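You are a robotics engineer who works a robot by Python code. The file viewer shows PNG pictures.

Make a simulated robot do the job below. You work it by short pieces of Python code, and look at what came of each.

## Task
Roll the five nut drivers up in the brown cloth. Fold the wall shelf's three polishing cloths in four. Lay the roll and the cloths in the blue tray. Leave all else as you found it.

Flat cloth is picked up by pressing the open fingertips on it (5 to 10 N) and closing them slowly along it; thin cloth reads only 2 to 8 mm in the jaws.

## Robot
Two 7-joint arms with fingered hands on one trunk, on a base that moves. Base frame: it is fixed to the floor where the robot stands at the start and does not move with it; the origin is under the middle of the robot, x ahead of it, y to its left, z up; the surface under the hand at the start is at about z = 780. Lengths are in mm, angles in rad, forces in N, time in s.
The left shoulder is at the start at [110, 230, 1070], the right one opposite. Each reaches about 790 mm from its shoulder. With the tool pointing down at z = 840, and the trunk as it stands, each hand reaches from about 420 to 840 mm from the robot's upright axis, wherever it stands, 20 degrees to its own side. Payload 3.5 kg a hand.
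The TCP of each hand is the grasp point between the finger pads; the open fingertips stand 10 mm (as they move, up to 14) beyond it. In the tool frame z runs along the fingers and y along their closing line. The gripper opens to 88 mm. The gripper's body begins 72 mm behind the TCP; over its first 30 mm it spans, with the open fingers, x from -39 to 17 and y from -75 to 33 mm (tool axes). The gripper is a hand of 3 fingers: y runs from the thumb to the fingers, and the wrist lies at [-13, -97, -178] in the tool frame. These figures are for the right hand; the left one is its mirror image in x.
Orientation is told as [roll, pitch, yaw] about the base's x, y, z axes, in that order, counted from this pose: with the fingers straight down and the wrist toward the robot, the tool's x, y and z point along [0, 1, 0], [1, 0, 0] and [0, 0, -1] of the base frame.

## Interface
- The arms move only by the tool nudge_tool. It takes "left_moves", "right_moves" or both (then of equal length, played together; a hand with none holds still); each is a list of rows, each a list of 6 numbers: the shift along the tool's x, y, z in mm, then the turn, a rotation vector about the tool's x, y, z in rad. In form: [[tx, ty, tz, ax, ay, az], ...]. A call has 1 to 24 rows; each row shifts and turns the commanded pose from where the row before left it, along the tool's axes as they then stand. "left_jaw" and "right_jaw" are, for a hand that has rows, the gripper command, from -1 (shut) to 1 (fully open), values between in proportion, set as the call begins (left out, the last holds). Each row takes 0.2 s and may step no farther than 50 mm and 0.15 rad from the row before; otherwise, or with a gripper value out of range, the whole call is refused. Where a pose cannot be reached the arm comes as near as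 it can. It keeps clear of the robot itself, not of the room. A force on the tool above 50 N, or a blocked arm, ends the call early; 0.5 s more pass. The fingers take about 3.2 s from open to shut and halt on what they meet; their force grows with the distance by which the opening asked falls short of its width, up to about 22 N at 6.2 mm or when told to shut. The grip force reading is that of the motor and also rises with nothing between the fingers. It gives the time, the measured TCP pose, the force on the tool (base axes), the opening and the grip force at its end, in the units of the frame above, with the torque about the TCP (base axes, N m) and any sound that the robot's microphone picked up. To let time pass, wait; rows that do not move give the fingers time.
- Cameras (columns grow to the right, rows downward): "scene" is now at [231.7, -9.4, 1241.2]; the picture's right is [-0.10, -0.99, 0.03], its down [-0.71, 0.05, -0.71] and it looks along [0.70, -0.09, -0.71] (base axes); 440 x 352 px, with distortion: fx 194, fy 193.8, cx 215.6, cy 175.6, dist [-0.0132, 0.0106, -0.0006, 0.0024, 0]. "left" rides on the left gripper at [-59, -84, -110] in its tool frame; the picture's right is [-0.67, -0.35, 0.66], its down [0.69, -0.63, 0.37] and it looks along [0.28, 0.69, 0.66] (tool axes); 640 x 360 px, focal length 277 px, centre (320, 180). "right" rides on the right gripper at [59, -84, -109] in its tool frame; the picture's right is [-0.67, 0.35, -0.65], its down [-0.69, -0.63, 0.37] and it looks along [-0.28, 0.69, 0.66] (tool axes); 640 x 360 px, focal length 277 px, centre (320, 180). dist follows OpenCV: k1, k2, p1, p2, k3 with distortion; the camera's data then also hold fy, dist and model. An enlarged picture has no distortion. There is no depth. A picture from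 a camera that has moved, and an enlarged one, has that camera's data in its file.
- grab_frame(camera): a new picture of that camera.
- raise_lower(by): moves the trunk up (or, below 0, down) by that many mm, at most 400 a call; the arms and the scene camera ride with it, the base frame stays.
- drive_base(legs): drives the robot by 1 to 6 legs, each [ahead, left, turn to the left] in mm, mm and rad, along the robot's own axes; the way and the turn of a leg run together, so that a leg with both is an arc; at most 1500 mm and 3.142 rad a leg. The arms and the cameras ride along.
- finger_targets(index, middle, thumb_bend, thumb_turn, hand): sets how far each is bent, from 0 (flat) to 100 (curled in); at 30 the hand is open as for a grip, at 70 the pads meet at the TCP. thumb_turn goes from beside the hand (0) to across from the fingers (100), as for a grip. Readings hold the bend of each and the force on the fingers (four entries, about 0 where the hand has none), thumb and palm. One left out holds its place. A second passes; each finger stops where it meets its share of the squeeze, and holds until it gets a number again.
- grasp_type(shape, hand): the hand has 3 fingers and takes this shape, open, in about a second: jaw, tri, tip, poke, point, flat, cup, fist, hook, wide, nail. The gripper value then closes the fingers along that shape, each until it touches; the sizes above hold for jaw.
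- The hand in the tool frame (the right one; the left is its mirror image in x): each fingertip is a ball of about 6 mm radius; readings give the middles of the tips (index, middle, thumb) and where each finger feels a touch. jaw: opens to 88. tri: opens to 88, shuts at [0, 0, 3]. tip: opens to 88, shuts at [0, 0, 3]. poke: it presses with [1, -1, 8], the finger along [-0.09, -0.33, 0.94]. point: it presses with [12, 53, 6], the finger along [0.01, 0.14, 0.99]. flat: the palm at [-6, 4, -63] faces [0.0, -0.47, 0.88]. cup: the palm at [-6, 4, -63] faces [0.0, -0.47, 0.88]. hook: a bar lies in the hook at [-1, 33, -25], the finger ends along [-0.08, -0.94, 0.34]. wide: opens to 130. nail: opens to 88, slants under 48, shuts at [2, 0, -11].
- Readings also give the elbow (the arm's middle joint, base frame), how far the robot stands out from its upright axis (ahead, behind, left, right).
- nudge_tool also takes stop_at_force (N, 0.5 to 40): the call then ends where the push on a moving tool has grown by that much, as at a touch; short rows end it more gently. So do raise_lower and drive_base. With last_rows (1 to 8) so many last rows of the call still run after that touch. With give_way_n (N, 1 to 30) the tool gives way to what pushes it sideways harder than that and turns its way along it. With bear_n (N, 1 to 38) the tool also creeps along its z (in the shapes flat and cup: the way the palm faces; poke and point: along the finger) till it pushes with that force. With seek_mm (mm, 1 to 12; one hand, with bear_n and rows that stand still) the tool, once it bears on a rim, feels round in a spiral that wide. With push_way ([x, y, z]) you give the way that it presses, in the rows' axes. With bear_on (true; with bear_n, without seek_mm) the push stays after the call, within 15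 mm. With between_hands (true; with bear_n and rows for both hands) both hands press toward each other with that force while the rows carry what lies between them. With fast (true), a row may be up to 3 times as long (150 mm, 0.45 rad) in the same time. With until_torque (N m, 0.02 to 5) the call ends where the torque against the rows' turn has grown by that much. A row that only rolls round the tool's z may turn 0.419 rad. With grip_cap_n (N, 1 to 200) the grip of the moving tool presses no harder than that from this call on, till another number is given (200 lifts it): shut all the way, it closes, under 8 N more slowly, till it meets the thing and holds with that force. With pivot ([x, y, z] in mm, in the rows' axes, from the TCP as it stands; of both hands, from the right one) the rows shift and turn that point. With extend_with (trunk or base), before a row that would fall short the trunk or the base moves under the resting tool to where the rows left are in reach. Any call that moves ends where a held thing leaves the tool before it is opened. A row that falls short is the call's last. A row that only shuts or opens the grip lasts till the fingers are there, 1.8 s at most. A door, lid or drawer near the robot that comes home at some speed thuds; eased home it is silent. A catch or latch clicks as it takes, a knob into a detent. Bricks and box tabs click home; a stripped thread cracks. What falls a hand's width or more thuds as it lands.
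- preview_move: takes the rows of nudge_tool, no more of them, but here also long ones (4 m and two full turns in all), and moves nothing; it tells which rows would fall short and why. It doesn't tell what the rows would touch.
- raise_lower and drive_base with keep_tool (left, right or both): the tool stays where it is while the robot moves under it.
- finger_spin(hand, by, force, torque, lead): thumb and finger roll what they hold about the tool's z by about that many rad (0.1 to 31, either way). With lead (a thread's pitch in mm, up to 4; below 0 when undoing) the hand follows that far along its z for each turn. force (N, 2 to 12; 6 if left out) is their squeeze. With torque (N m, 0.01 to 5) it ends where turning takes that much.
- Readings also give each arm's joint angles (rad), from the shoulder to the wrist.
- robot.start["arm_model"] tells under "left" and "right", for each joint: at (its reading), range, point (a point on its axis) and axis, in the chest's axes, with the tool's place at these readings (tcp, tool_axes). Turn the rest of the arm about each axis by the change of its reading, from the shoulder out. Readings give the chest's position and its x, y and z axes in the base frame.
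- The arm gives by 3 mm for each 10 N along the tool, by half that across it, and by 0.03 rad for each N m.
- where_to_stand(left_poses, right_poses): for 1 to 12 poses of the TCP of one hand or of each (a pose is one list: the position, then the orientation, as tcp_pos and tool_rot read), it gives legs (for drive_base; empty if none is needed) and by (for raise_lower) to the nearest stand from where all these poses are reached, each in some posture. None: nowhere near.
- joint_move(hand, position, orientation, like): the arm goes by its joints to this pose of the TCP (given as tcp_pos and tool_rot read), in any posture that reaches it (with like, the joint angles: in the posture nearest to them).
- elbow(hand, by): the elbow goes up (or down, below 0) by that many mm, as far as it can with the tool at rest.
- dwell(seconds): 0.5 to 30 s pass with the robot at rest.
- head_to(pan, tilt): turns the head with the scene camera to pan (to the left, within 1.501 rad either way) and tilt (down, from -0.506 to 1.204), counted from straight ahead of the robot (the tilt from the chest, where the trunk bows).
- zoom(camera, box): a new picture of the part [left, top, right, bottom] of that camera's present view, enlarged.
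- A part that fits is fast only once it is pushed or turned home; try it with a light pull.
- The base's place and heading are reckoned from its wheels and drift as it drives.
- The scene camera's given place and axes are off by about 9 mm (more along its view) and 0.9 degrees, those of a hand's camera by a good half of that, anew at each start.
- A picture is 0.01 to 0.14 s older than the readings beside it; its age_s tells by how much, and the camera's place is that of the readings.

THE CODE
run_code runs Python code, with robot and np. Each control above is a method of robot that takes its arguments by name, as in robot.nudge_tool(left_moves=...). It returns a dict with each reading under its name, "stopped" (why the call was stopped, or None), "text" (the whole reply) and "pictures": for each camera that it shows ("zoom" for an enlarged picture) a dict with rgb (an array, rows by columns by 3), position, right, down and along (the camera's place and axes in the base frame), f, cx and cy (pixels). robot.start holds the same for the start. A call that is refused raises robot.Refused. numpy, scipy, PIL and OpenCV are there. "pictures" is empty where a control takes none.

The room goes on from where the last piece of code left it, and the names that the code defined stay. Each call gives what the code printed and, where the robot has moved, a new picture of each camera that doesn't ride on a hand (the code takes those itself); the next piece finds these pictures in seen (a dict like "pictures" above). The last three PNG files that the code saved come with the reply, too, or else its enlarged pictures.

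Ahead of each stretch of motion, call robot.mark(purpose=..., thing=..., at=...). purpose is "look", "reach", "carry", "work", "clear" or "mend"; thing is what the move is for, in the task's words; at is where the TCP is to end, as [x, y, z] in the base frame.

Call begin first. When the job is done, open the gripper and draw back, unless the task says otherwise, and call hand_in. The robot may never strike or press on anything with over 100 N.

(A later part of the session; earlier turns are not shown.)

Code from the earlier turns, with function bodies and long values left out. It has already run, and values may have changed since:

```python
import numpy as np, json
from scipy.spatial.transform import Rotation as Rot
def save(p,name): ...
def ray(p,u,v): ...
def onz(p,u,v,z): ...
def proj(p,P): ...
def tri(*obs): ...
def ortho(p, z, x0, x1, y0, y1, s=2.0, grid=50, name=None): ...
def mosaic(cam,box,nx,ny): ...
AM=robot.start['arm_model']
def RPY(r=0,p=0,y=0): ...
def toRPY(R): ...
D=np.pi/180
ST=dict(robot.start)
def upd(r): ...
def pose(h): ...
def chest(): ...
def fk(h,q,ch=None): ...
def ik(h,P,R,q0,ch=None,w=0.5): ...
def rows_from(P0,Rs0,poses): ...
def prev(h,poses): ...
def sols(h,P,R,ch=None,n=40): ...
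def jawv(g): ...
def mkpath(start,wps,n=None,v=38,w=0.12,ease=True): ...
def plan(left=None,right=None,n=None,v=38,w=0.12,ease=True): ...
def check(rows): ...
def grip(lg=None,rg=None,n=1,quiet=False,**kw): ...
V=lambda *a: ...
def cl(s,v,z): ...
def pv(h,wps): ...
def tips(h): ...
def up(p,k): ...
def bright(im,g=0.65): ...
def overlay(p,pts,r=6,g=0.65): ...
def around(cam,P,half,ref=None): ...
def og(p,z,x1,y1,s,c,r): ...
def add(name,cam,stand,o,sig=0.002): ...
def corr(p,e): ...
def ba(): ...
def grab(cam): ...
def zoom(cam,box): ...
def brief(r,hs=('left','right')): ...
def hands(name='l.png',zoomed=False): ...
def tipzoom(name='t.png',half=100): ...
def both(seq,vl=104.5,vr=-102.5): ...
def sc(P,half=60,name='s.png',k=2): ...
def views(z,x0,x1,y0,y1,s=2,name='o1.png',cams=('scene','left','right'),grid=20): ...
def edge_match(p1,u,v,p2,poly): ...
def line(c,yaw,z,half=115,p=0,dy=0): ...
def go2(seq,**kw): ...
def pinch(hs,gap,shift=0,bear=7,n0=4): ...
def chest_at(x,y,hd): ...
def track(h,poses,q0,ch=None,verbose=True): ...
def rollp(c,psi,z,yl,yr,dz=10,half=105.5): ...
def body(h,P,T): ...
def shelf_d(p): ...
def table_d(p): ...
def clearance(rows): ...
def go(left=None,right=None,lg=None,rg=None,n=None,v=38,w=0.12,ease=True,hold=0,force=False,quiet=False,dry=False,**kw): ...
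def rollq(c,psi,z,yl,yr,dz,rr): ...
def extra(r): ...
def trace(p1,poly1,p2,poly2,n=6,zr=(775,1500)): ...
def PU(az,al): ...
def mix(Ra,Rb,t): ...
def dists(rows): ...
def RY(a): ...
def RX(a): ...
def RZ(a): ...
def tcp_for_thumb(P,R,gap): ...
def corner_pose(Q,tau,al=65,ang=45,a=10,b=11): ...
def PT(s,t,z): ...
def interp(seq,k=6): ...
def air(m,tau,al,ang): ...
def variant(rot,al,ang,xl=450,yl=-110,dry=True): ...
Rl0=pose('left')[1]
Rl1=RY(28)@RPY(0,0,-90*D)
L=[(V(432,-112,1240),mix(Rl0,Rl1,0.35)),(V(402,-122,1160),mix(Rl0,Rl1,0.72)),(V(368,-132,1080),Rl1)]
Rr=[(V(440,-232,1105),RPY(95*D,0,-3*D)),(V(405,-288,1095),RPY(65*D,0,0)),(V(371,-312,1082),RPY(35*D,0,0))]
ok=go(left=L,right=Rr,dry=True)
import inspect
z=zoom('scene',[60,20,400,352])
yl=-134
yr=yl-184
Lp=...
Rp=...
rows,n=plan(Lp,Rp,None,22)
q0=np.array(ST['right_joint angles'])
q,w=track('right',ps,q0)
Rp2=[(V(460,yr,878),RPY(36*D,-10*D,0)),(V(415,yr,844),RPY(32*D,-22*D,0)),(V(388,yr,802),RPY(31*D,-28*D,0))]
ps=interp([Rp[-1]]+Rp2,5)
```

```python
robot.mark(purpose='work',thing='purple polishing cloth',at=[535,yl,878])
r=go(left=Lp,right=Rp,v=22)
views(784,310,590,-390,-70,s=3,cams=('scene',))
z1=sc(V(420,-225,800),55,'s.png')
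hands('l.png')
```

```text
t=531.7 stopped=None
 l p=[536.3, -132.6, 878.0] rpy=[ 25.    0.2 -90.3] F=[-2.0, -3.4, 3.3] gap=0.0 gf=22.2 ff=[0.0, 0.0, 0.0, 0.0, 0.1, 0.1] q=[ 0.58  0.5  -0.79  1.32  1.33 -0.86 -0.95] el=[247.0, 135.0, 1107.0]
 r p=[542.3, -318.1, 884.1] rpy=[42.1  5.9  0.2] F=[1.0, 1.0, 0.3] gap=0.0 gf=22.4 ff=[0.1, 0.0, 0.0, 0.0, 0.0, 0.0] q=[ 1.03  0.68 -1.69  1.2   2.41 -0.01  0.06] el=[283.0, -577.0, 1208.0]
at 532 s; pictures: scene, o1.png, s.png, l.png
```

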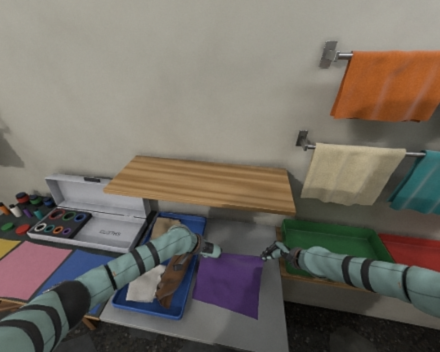

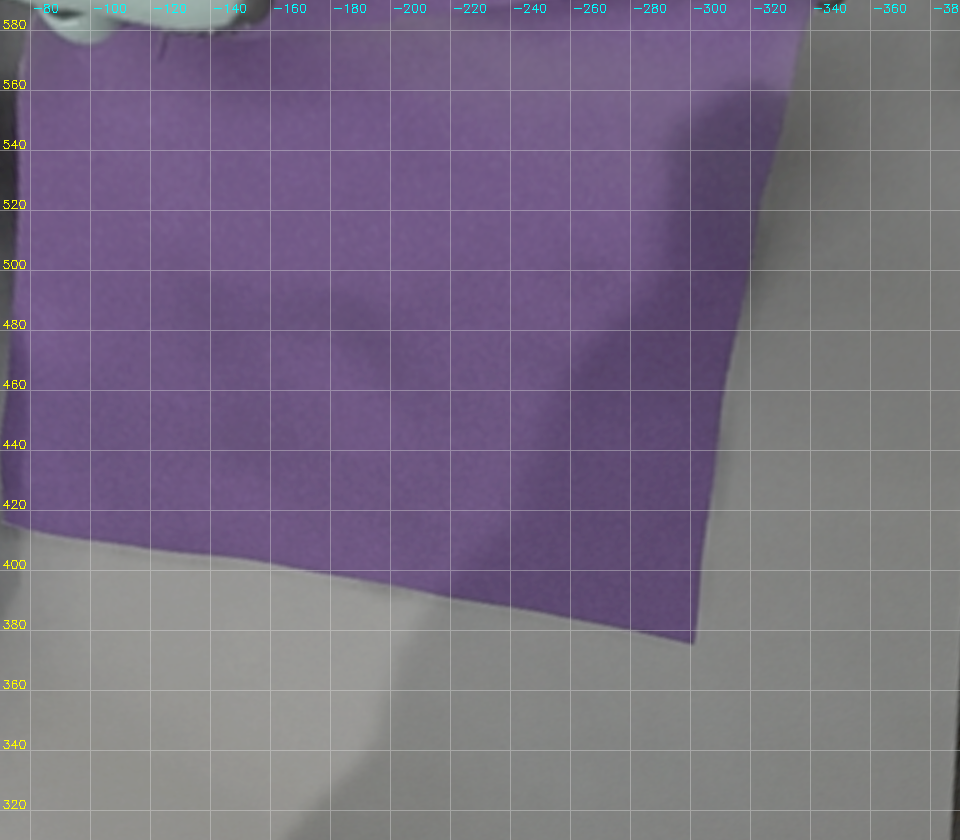

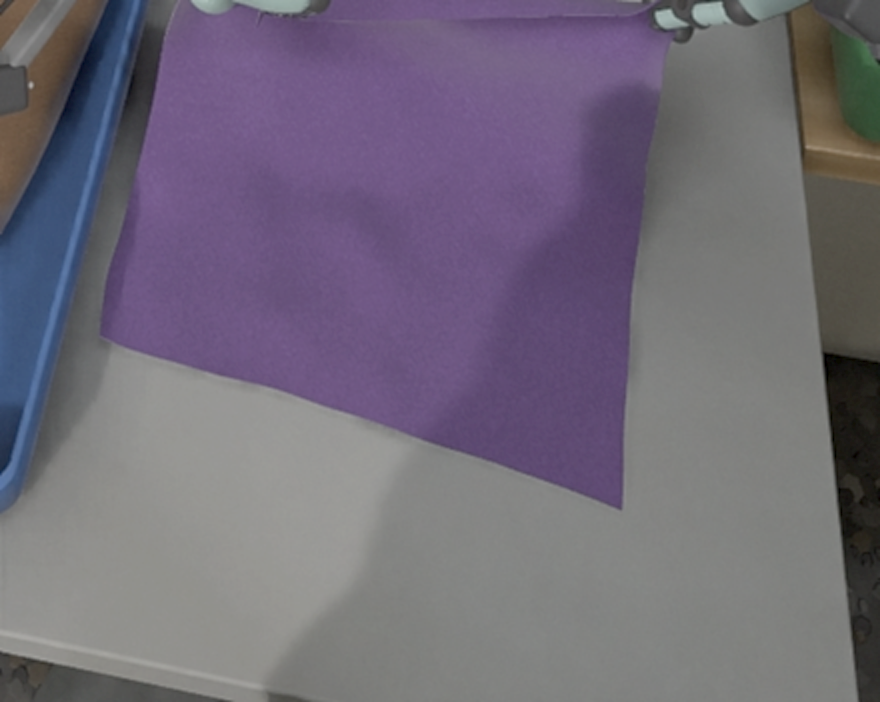

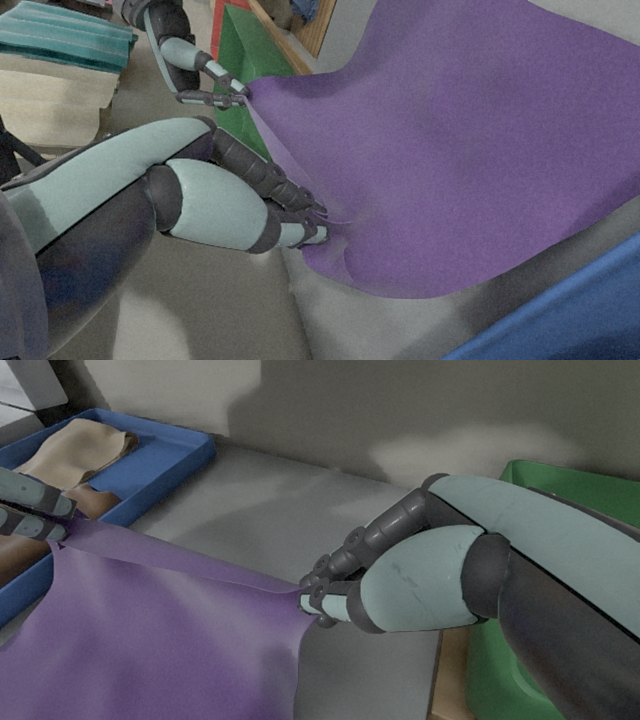

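```python
Dp=V(375.5,-301,0); cy=-9.7*D
ex=V(np.cos(cy),np.sin(cy),0); ey=V(-np.sin(cy),np.cos(cy),0)
Z=RZ(-9.7)
Lp=[(PT(88,190,872),RZ(-5)@RY(-18)@RPY(0,0,-90*D)),(PT(47,196,840),RZ(-8)@RY(-8)@RPY(0,0,-90*D)),(PT(22,198,801),Z@RPY(0,0,-90*D))]
Rp=[(PT(96,7,878),RPY(38*D,-8*D,-3*D)),(PT(50,12,844),RPY(33*D,-20*D,-5*D)),(PT(23,14,805),RPY(31*D,-27*D,-6*D))]
rows,n=plan(Lp,Rp,None,20); print(dists(rows), Lp[-1][0],Rp[-1][0])
robot.mark(purpose='work',thing='purple polishing cloth',at=Lp[-1][0].round().tolist())
r=go(left=Lp,right=Rp,v=20)
views(786,330,590,-370,-50,s=3,cams=('scene',))
tipzoom('t.png',120)
hands('l.png')
```

```text
[185. 185. 185. 185. 186. 186. 186. 185. 184. 184. 184.] [ 430.55 -109.54  801.  ] [ 400.53 -291.08  805.  ]
t=534.4 stopped=None
 l p=[430.1, -110.4, 801.2] rpy=[  0.5  -0.2 -99.3] F=[-0.6, -2.4, 2.3] gap=0.0 gf=22.0 ff=[0.0, 0.1, 0.0, 0.1, 0.0, 0.0] q=[ 0.55  0.48 -0.88  1.14  1.76 -1.16 -1.07] el=[237.0, 130.0, 1096.0]
 r p=[400.0, -290.5, 806.2] rpy=[ 30.9 -26.9  -6. ] F=[1.0, -1.0, 0.7] gap=0.0 gf=22.0 ff=[0.0, 0.0, 0.1, 0.0, 0.0, 0.0] q=[ 0.75  0.52 -1.98  1.44  1.9   1.33 -0.67] el=[229.0, -554.0, 1120.0]
at 534 s; pictures: scene, o1.png, t.png, l.png
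```

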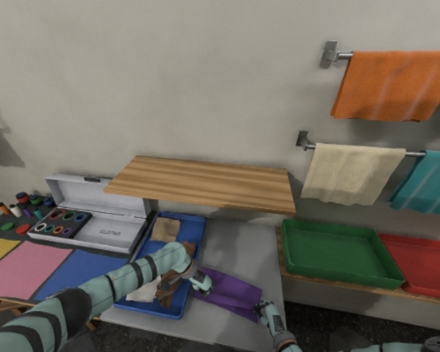

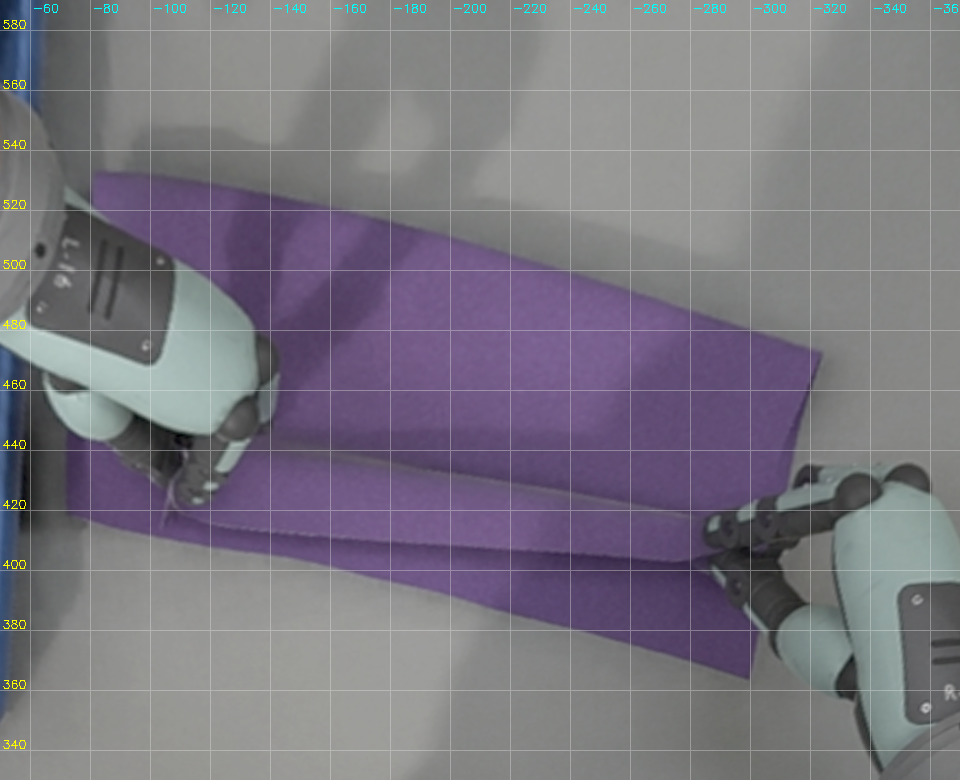

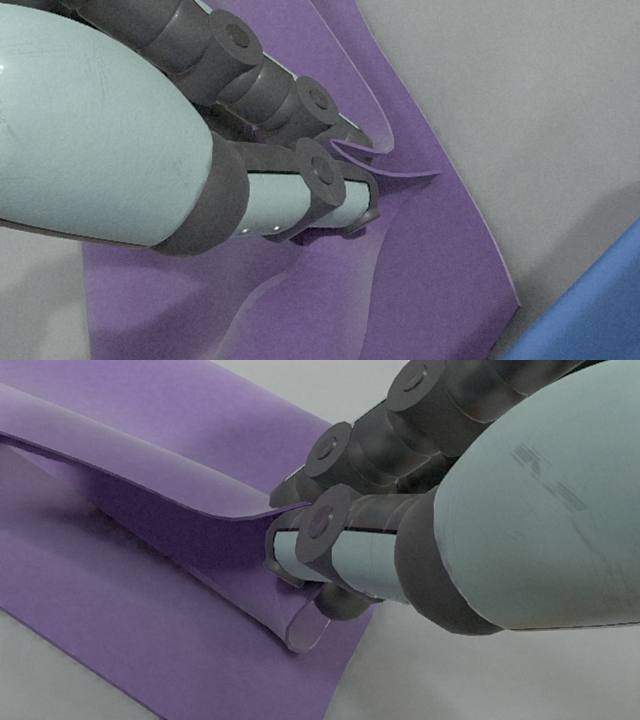

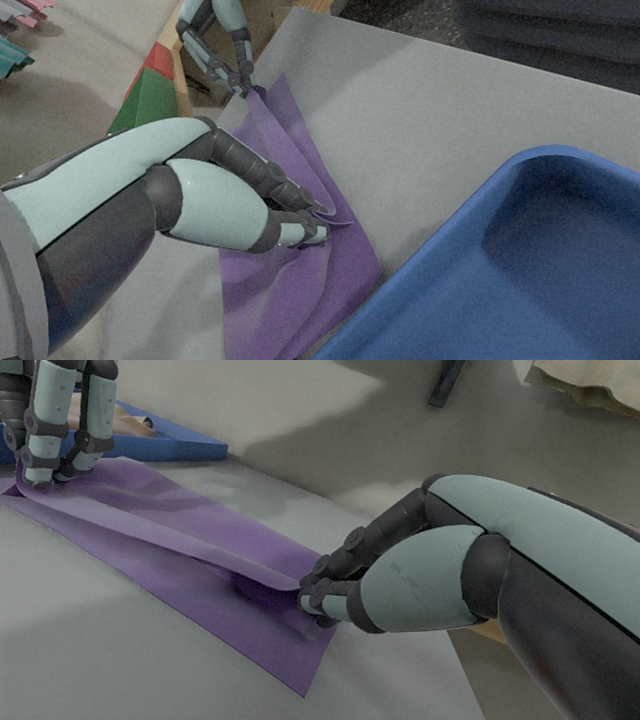

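```python
Dp=V(364,-300,0); cy=-13.6*D
ex=V(np.cos(cy),np.sin(cy),0); ey=V(-np.sin(cy),np.cos(cy),0)
Lp=[(PT(18,201.5,797),RZ(-13)@RPY(0,0,-90*D))]
Rp=[(PT(15,16,803),RPY(31*D,-29*D,-8*D))]
rows,n=plan(Lp,Rp,4,20); print(dists(rows), Lp[-1][0],Rp[-1][0])
r=go(left=Lp,right=Rp,n=4)
views(786,330,590,-370,-50,s=3,cams=('scene',))
tipzoom('t.png',120)
hands('l.png')
```

```text
[183. 184. 185. 186.] [ 428.88 -108.38  797.  ] [ 382.34 -287.98  803.  ]
t=535.6 stopped=None
 l p=[428.8, -108.3, 796.8] rpy=[  -0.3   -0.3 -102.9] F=[-2.2, -4.0, 2.5] gap=0.0 gf=22.2 ff=[0.0, 0.0, 0.0, 0.0, 0.1, 0.0] q=[ 0.57  0.45 -0.88  1.08  1.81 -1.22 -1.13] el=[242.0, 123.0, 1097.0]
 r p=[382.2, -288.0, 802.0] rpy=[ 31.  -29.   -7.9] F=[0.8, -0.4, 1.1] gap=0.0 gf=22.2 ff=[0.1, 0.1, 0.0, 0.0, 0.1, 0.0] q=[ 0.69  0.49 -1.97  1.44  1.83  1.43 -0.74] el=[215.0, -551.0, 1106.0]
at 536 s; pictures: scene, o1.png, t.png, l.png
```

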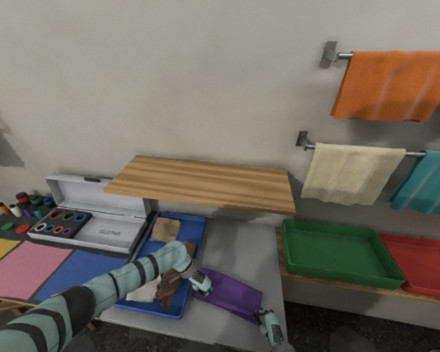

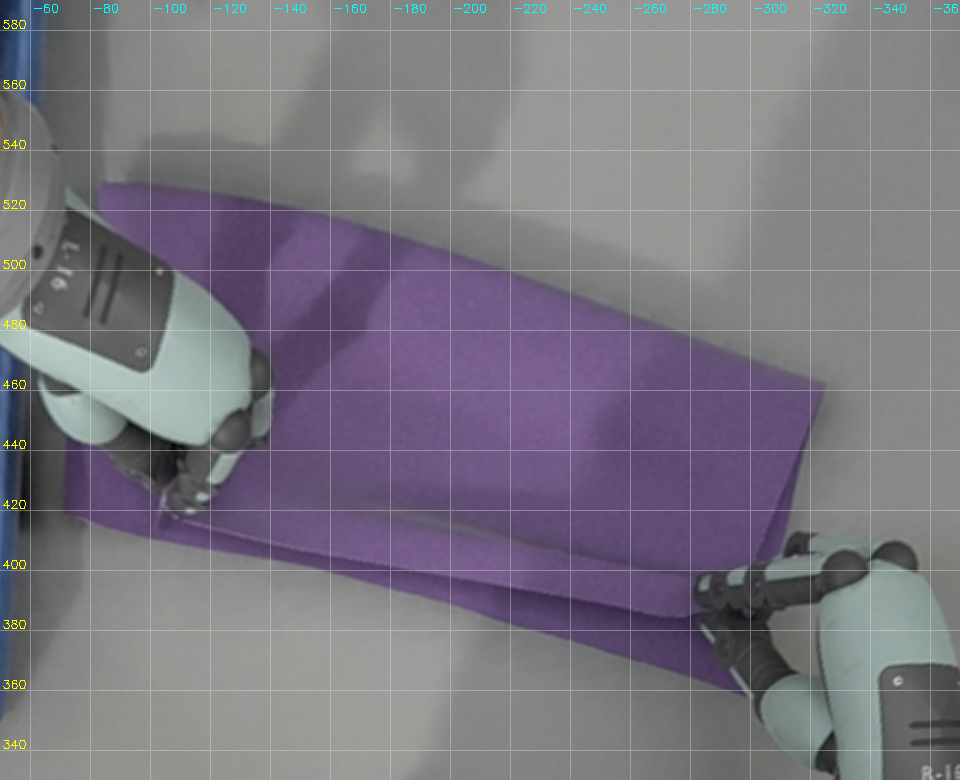

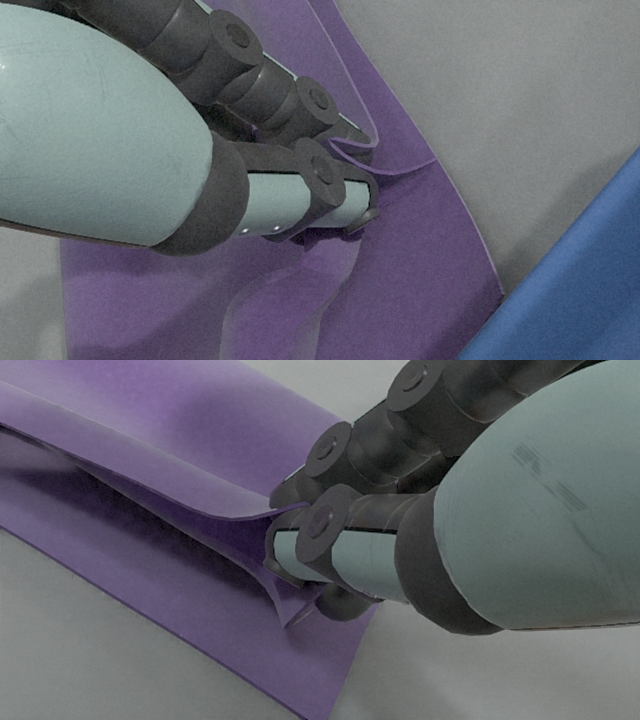

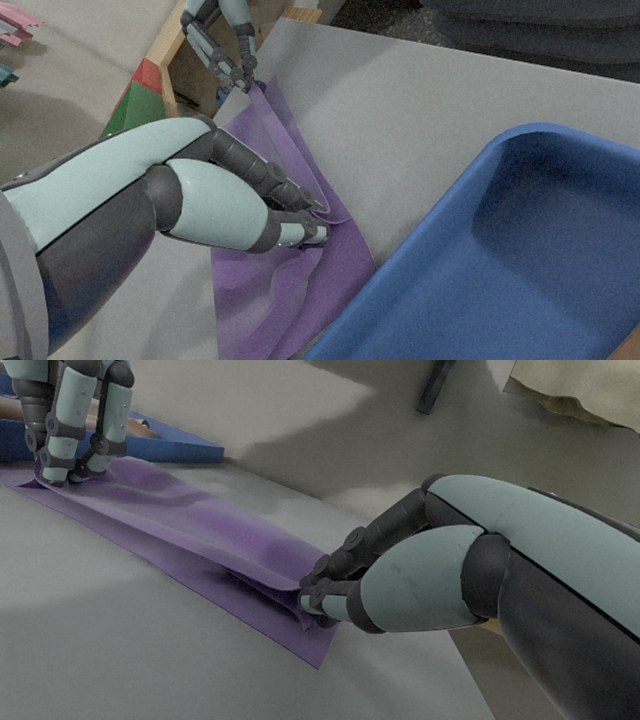

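```python
a=up(around('left',pose('right')[0]+V(0,15,-8),45),2); b=up(around('right',pose('right')[0]+V(0,10,-8),75),2)
save(bright(a['rgb']),'a.png'); save(bright(b['rgb']),'b.png')
c=up(around('right',pose('left')[0]+V(0,-10,-8),55),2); save(bright(c['rgb']),'c.png')
print(tips('right').round(1),tips('left').round(1))
print(a['position'],b['position'])
```

```text
[[ 387.4 -282.4  803.4]
 [ 380.2 -294.2  793.6]
 [ 381.4 -284.8  799.7]] [[ 422.1 -110.7  793.1]
 [ 439.2 -108.4  792.1]
 [ 428.7 -103.6  794.1]]
[387.38  -4.8  900.36] [ 259.13 -274.41  867.58]
at 536 s; pictures: a.png, b.png, c.png
```

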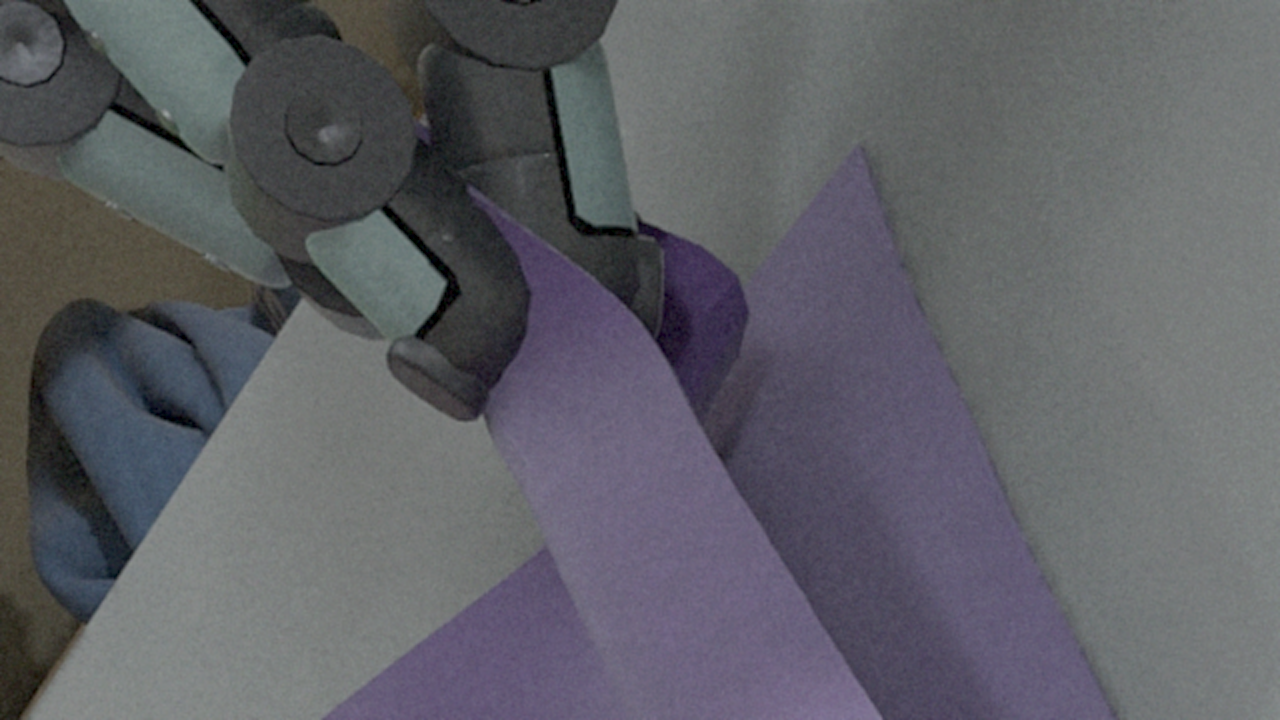

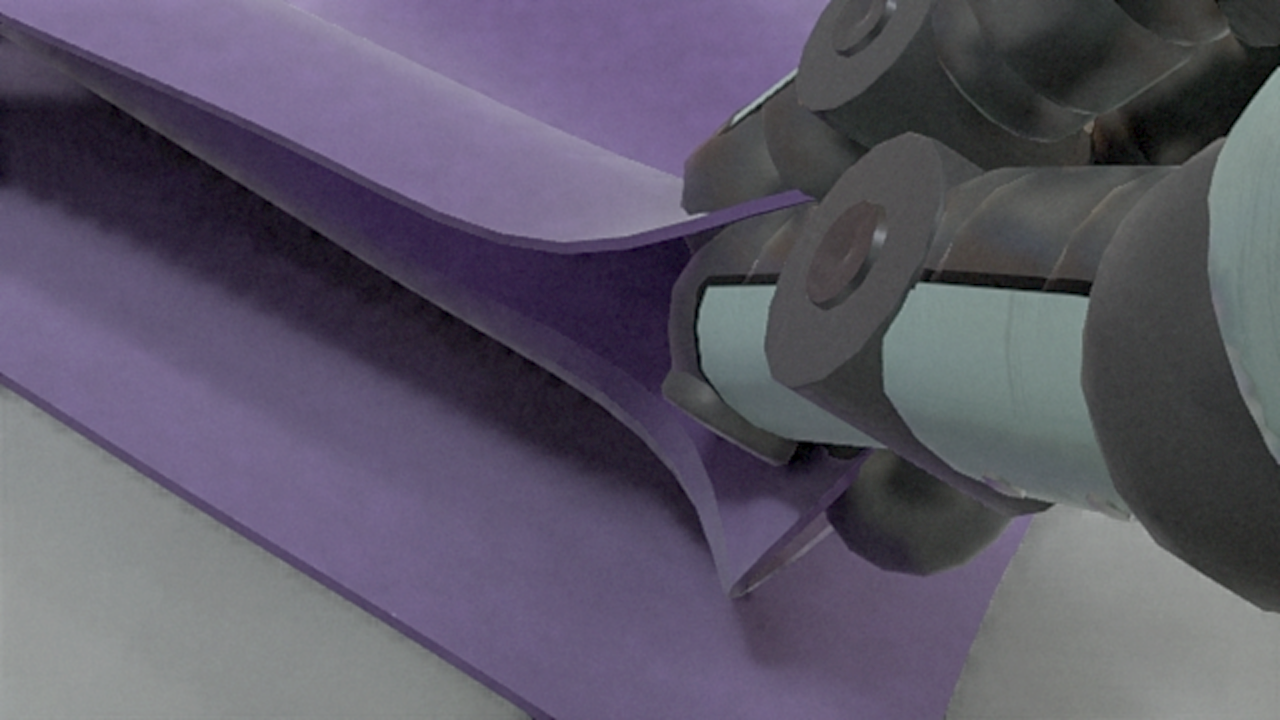

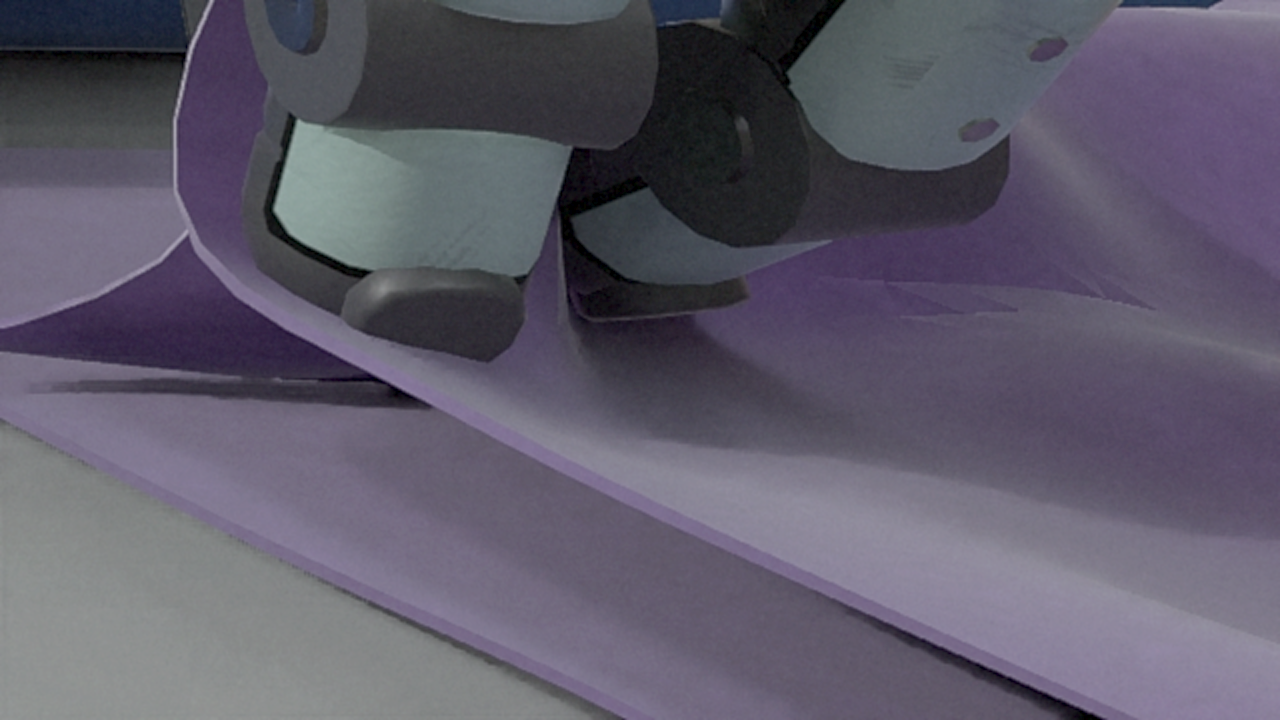

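```python
pl,Rl=pose('left'); pr,Rr=pose('right')
robot.mark(purpose='clear',thing='purple polishing cloth',at=(pl-11*Rl[:,1]).round().tolist())
r=go(left=[(pl-12*Rl[:,1]+V(0,0,-1),Rl)],right=[(pr-4*ex+V(0,-2,3),Rr)],lg=26,rg=24,n=5,ease=False,hold=1)
views(786,330,590,-370,-50,s=3,cams=('scene',))
tipzoom('t.png',120)
hands('l.png')
```

```text
t=536.9 stopped=None
 l p=[431.6, -96.1, 795.2] rpy=[  -0.3   -0.2 -102.9] F=[-1.6, -1.7, 1.6] gap=26.7 gf=0.1 ff=[0.0, 0.0, 0.0, 0.1, 0.1, 0.0] q=[ 0.56  0.47 -0.87  1.06  1.83 -1.23 -1.16] el=[241.0, 127.0, 1098.0]
 r p=[377.8, -289.1, 805.3] rpy=[ 31.  -29.   -7.9] F=[1.5, -1.8, 0.1] gap=25.5 gf=0.1 ff=[0.0, 0.1, 0.0, 0.0, 0.0, 0.0] q=[ 0.69  0.51 -1.96  1.46  1.82  1.44 -0.75] el=[213.0, -555.0, 1107.0]
at 537 s; pictures: scene, o1.png, t.png, l.png
```

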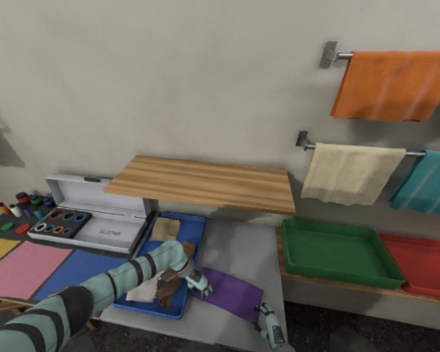

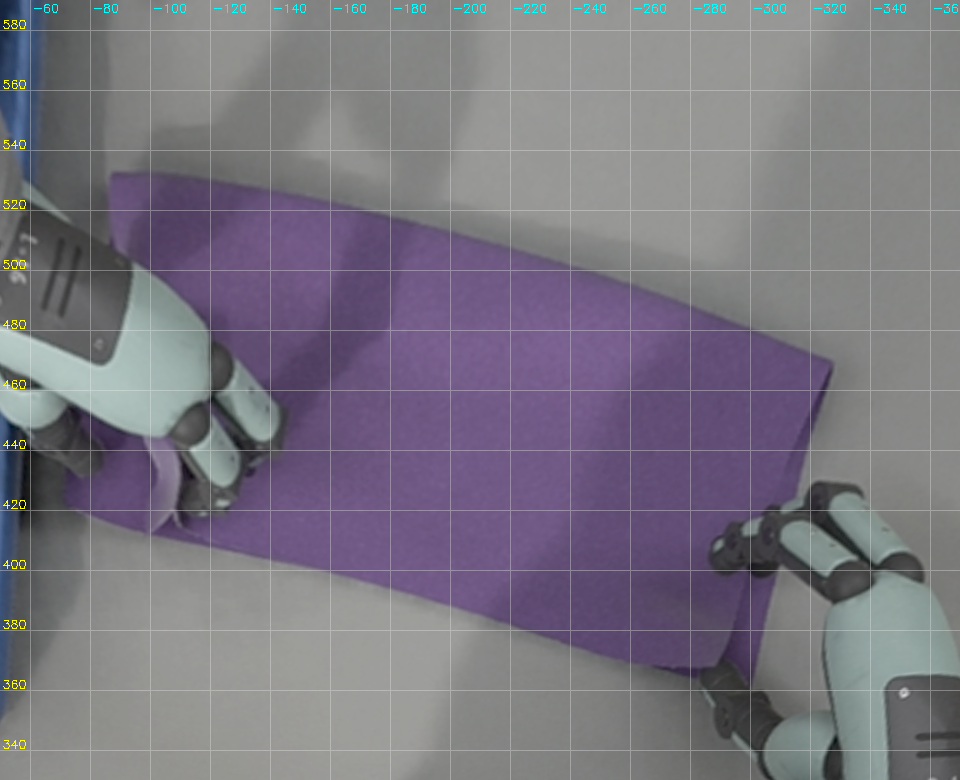

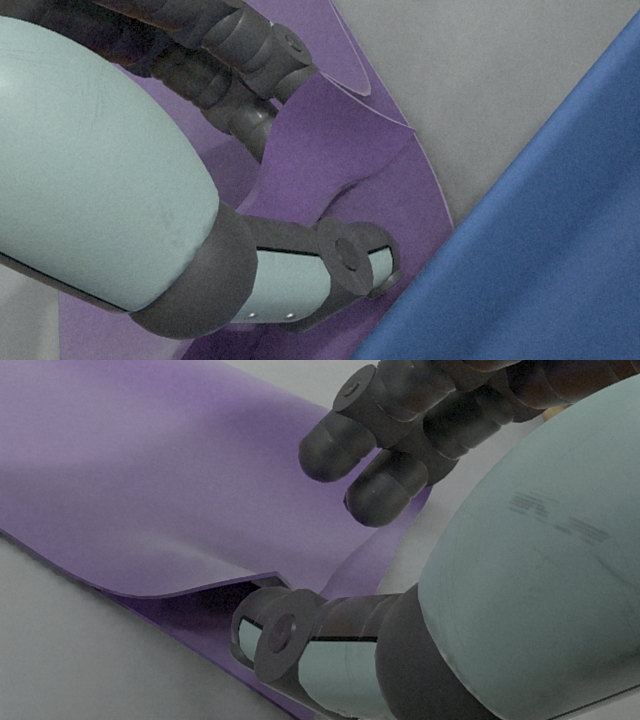

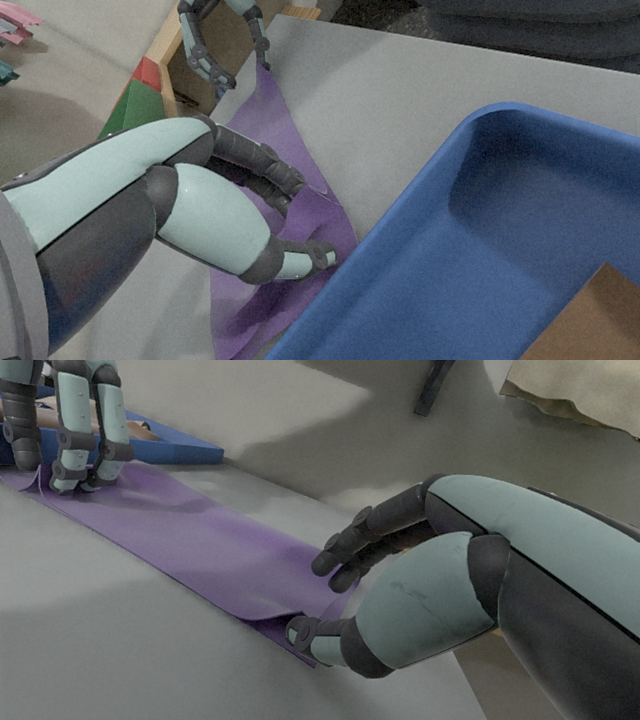

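```python
pl,Rl=pose('left'); pr,Rr=pose('right')
Rm=RPY(0,0,-103.6*D)
Lp=[(pl+7*ey+V(0,0,7),Rl),(pl+9*ey+V(0,0,32),Rl),(V(436,-140,850),Rm),(V(438,-196,838),Rm)]
Rp=[(pr-16*ex+V(0,-4,0),Rr),(pr-26*ex+V(0,-18,22),Rr),(V(352,-360,890),RPY(25*D,-22*D,0)),(V(385,-430,1000),RPY(15*D,-15*D,10*D))]
q,w=track('right',interp([pose('right')]+Rp,5),np.array(ST['right_joint angles']))
print(go(left=Lp,right=Rp,v=30,dry=True))
rows,n=plan(Lp,Rp,None,30)
for h in rows:
    p,T=pose(h); o=[]
    for x in rows[h]:
        p=p+T@np.array(x[:3]); T=T@Rot.from_rotvec(x[3:]).as_matrix(); o.append(p.round(0))
    print(h,np.array(o))
```

```text
right err 0.0 q [ 1.38  1.29 -2.22  2.26  2.4   0.87 -0.93] margin 0.25 elbow [ 210. -691. 1356.]
PREVIEW: every row is in reach clearance (shelf,table,wall) {'left': (64, 64, 272), 'right': (145, 34, 369)} rows 11
True
left [[ 433.  -91.  799.]
 [ 433.  -88.  812.]
 [ 434.  -87.  827.]
 [ 434.  -94.  837.]
 [ 435. -111.  844.]
 [ 436. -130.  849.]
 [ 436. -146.  850.]
 [ 437. -161.  849.]
 [ 437. -177.  845.]
 [ 438. -190.  841.]
 [ 438. -196.  838.]]
right [[ 365. -289.  805.]
 [ 354. -296.  819.]
 [ 352. -312.  842.]
 [ 352. -333.  862.]
 [ 352. -353.  882.]
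 [ 353. -370.  903.]
 [ 357. -386.  925.]
 [ 363. -401.  948.]
 [ 372. -415.  971.]
 [ 381. -425.  990.]
 [ 385. -430. 1000.]]
at 537 s; pictures: scene
```

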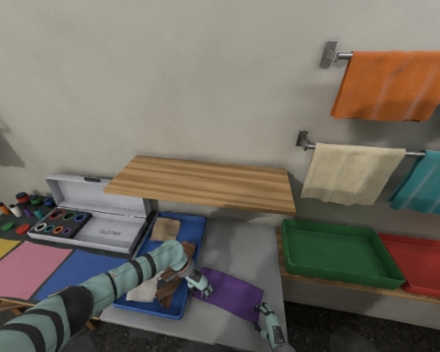

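```python
Rp=[(pr-14*ex+V(0,-8,1),Rr),(pr-22*ex+V(0,-24,20),Rr),(V(358,-365,885),RPY(25*D,-22*D,0)),(V(400,-440,980),RPY(15*D,-15*D,10*D))]
robot.mark(purpose='reach',thing='purple polishing cloth',at=[438,-196,838])
r=go(left=Lp,right=Rp,v=26,lg=None)
views(786,330,590,-370,-50,s=3,cams=('scene',))
hands('l.png')
```

```text
t=539.9 stopped=None
 l p=[437.5, -197.0, 838.4] rpy=[   0.     0.2 -103.9] F=[-1.5, 0.1, 1.9] gap=26.7 gf=0.0 ff=[0.0, 0.0, 0.1, 0.1, 0.1, 0.0] q=[ 0.69  0.33 -0.94  1.11  1.73 -1.22 -0.91] el=[269.0, 79.0, 1108.0]
 r p=[399.8, -440.3, 980.4] rpy=[ 15.  -15.2   9.9] F=[1.4, -1.4, 0.6] gap=25.5 gf=0.1 ff=[0.1, 0.0, 0.0, 0.0, 0.1, 0.0] q=[ 1.35  1.26 -2.22  2.18  2.34  0.84 -0.85] el=[217.0, -687.0, 1347.0]
at 540 s; pictures: scene, o1.png, l.png
```

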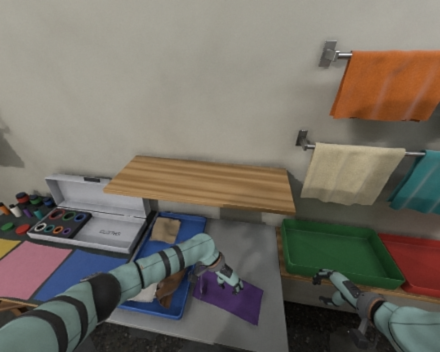

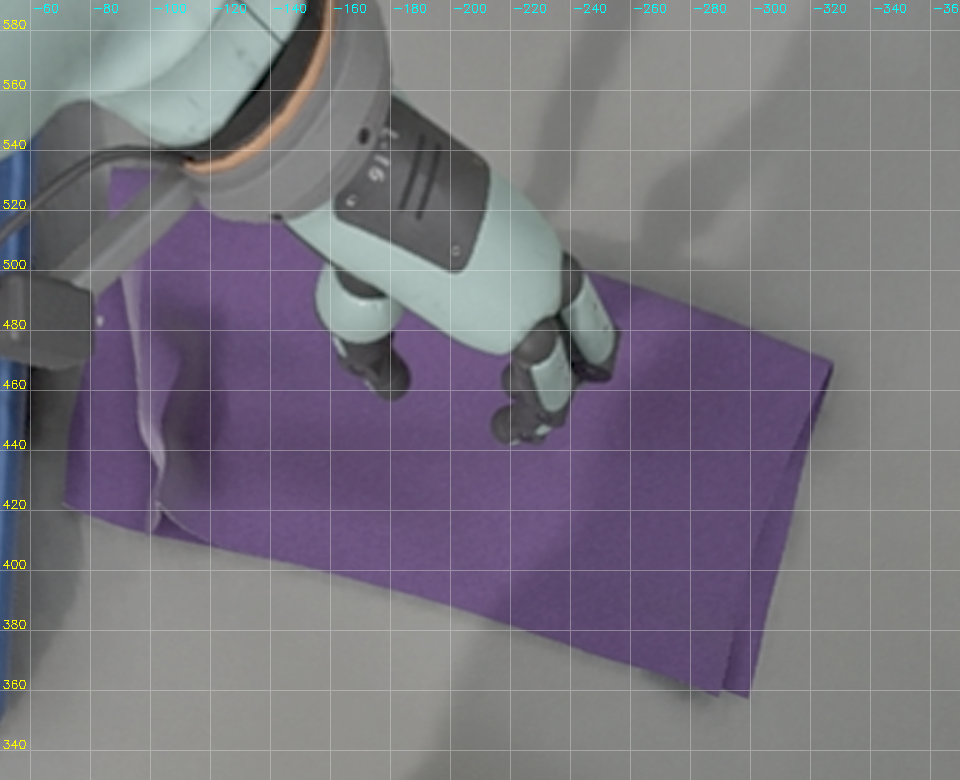

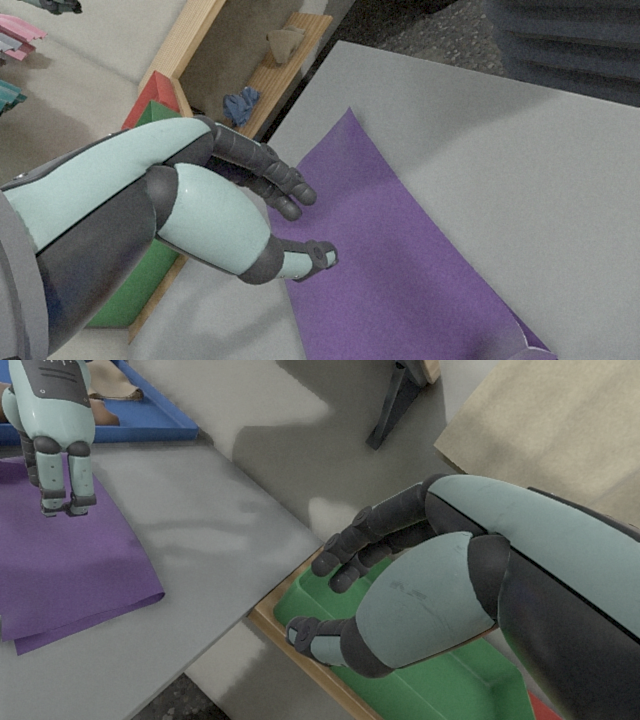

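```python
robot.mark(purpose='reach',thing='purple polishing cloth',at=[437,-194,794])
r=upd(robot.grasp_type(shape='tip',hand='left'))
Rm=RPY(0,0,-105*D)
r=go(left=[(V(437,-193.5,794),Rm)],lg=44,n=7,hold=1)
print(tips('left').round(1))
views(786,330,590,-370,-50,s=3,cams=('scene',))
a=up(around('left',pose('left')[0],120),2); save(bright(a['rgb']),'a.png')
```

```text
t=542.7 stopped=None
 l p=[437.1, -194.1, 793.5] rpy=[  -0.1   -0.3 -104.9] F=[-1.8, -0.9, 2.1] gap=43.4 gf=0.1 ff=[0.0, 0.0, 0.1, 0.0, 0.0, 0.0] q=[ 0.68  0.23 -0.91  0.86  1.75 -1.18 -1.14] el=[264.0, 49.0, 1099.0]
[[ 429.4 -221.3  790.7]
 [ 445.7 -193.5  833.4]
 [ 445.1 -166.1  791.2]]
at 543 s; pictures: scene, o1.png, a.png
```

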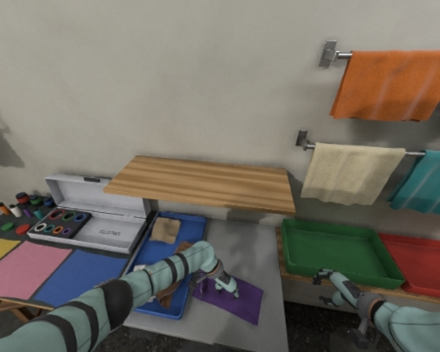

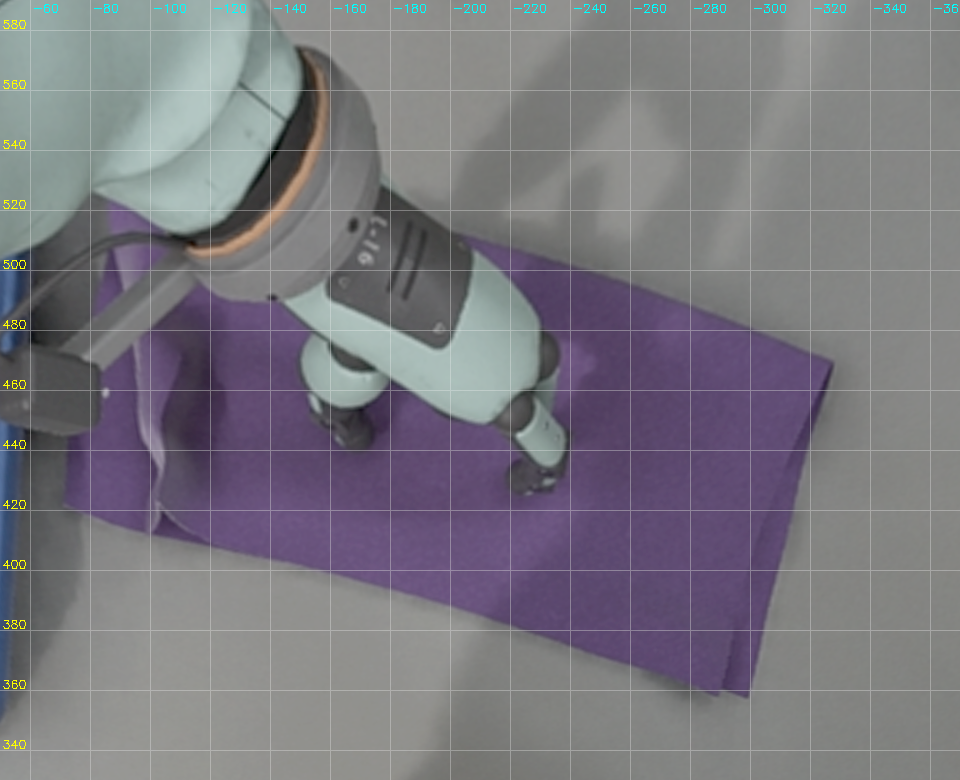

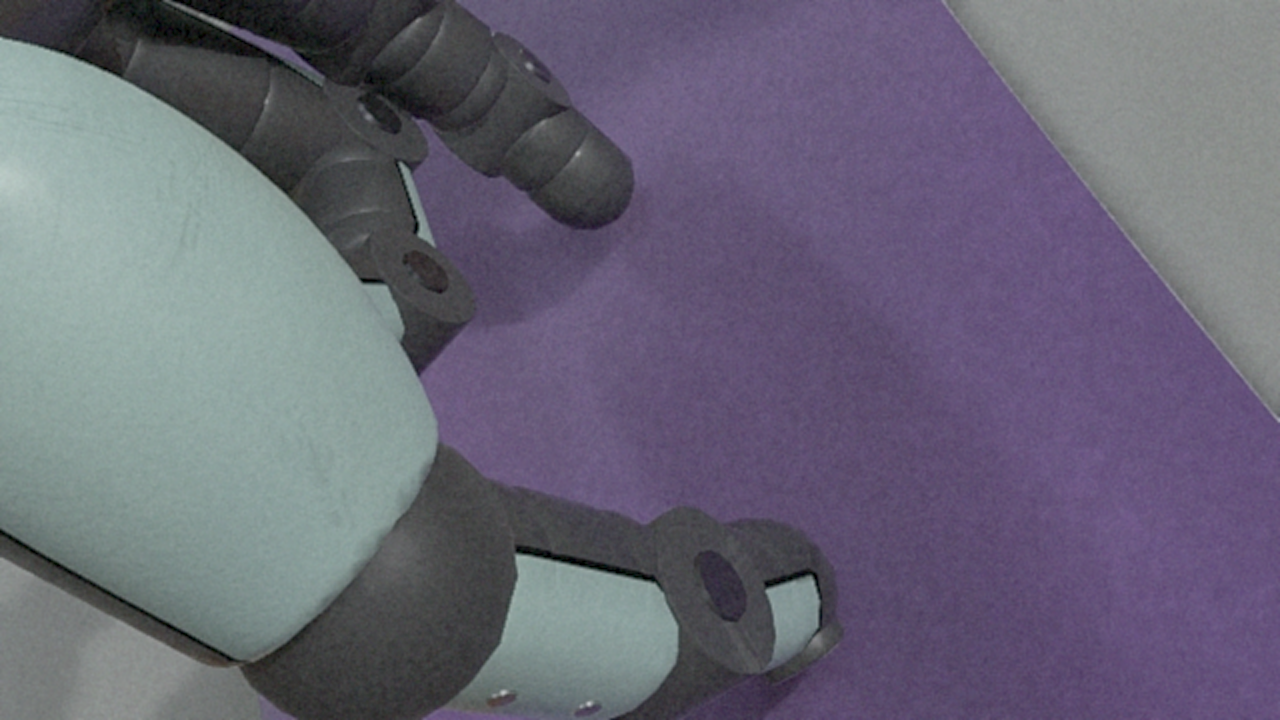

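```python
robot.mark(purpose='work',thing='purple polishing cloth',at=[437,-194,790])
r=pinch(('left',),43,bear=9,n0=3)
print(tips('left').round(1))
views(786,330,590,-370,-50,s=3,cams=('scene',))
a=up(around('left',pose('left')[0],120),2); save(bright(a['rgb']),'a.png')
b=up(around('right',pose('left')[0],90),2); save(bright(b['rgb']),'b.png')
```

```text
pressed [([436.9, -194.3, 790.3], [-1.6, -0.7, 5.1], 43.6)]
left_mean force: [-1.15, -1.12, 8.55]
right_mean force: [0.73, -1.54, 0.33]
t=548.3 stopped=None
 l p=[437.7, -194.3, 790.5] rpy=[   0.    -0.3 -105. ] F=[-1.4, -1.1, 8.7] gap=0.0 gf=22.3 ff=[0.0, 0.0, 0.1, 0.0, 0.0, 0.0] q=[ 0.68  0.21 -0.9   0.83  1.75 -1.18 -1.17] el=[264.0, 45.0, 1099.0]
[[ 434.3 -196.   786.7]
 [ 446.1 -194.5  839.7]
 [ 439.  -186.3  788.7]]
at 548 s; pictures: scene, o1.png, a.png, b.png
```

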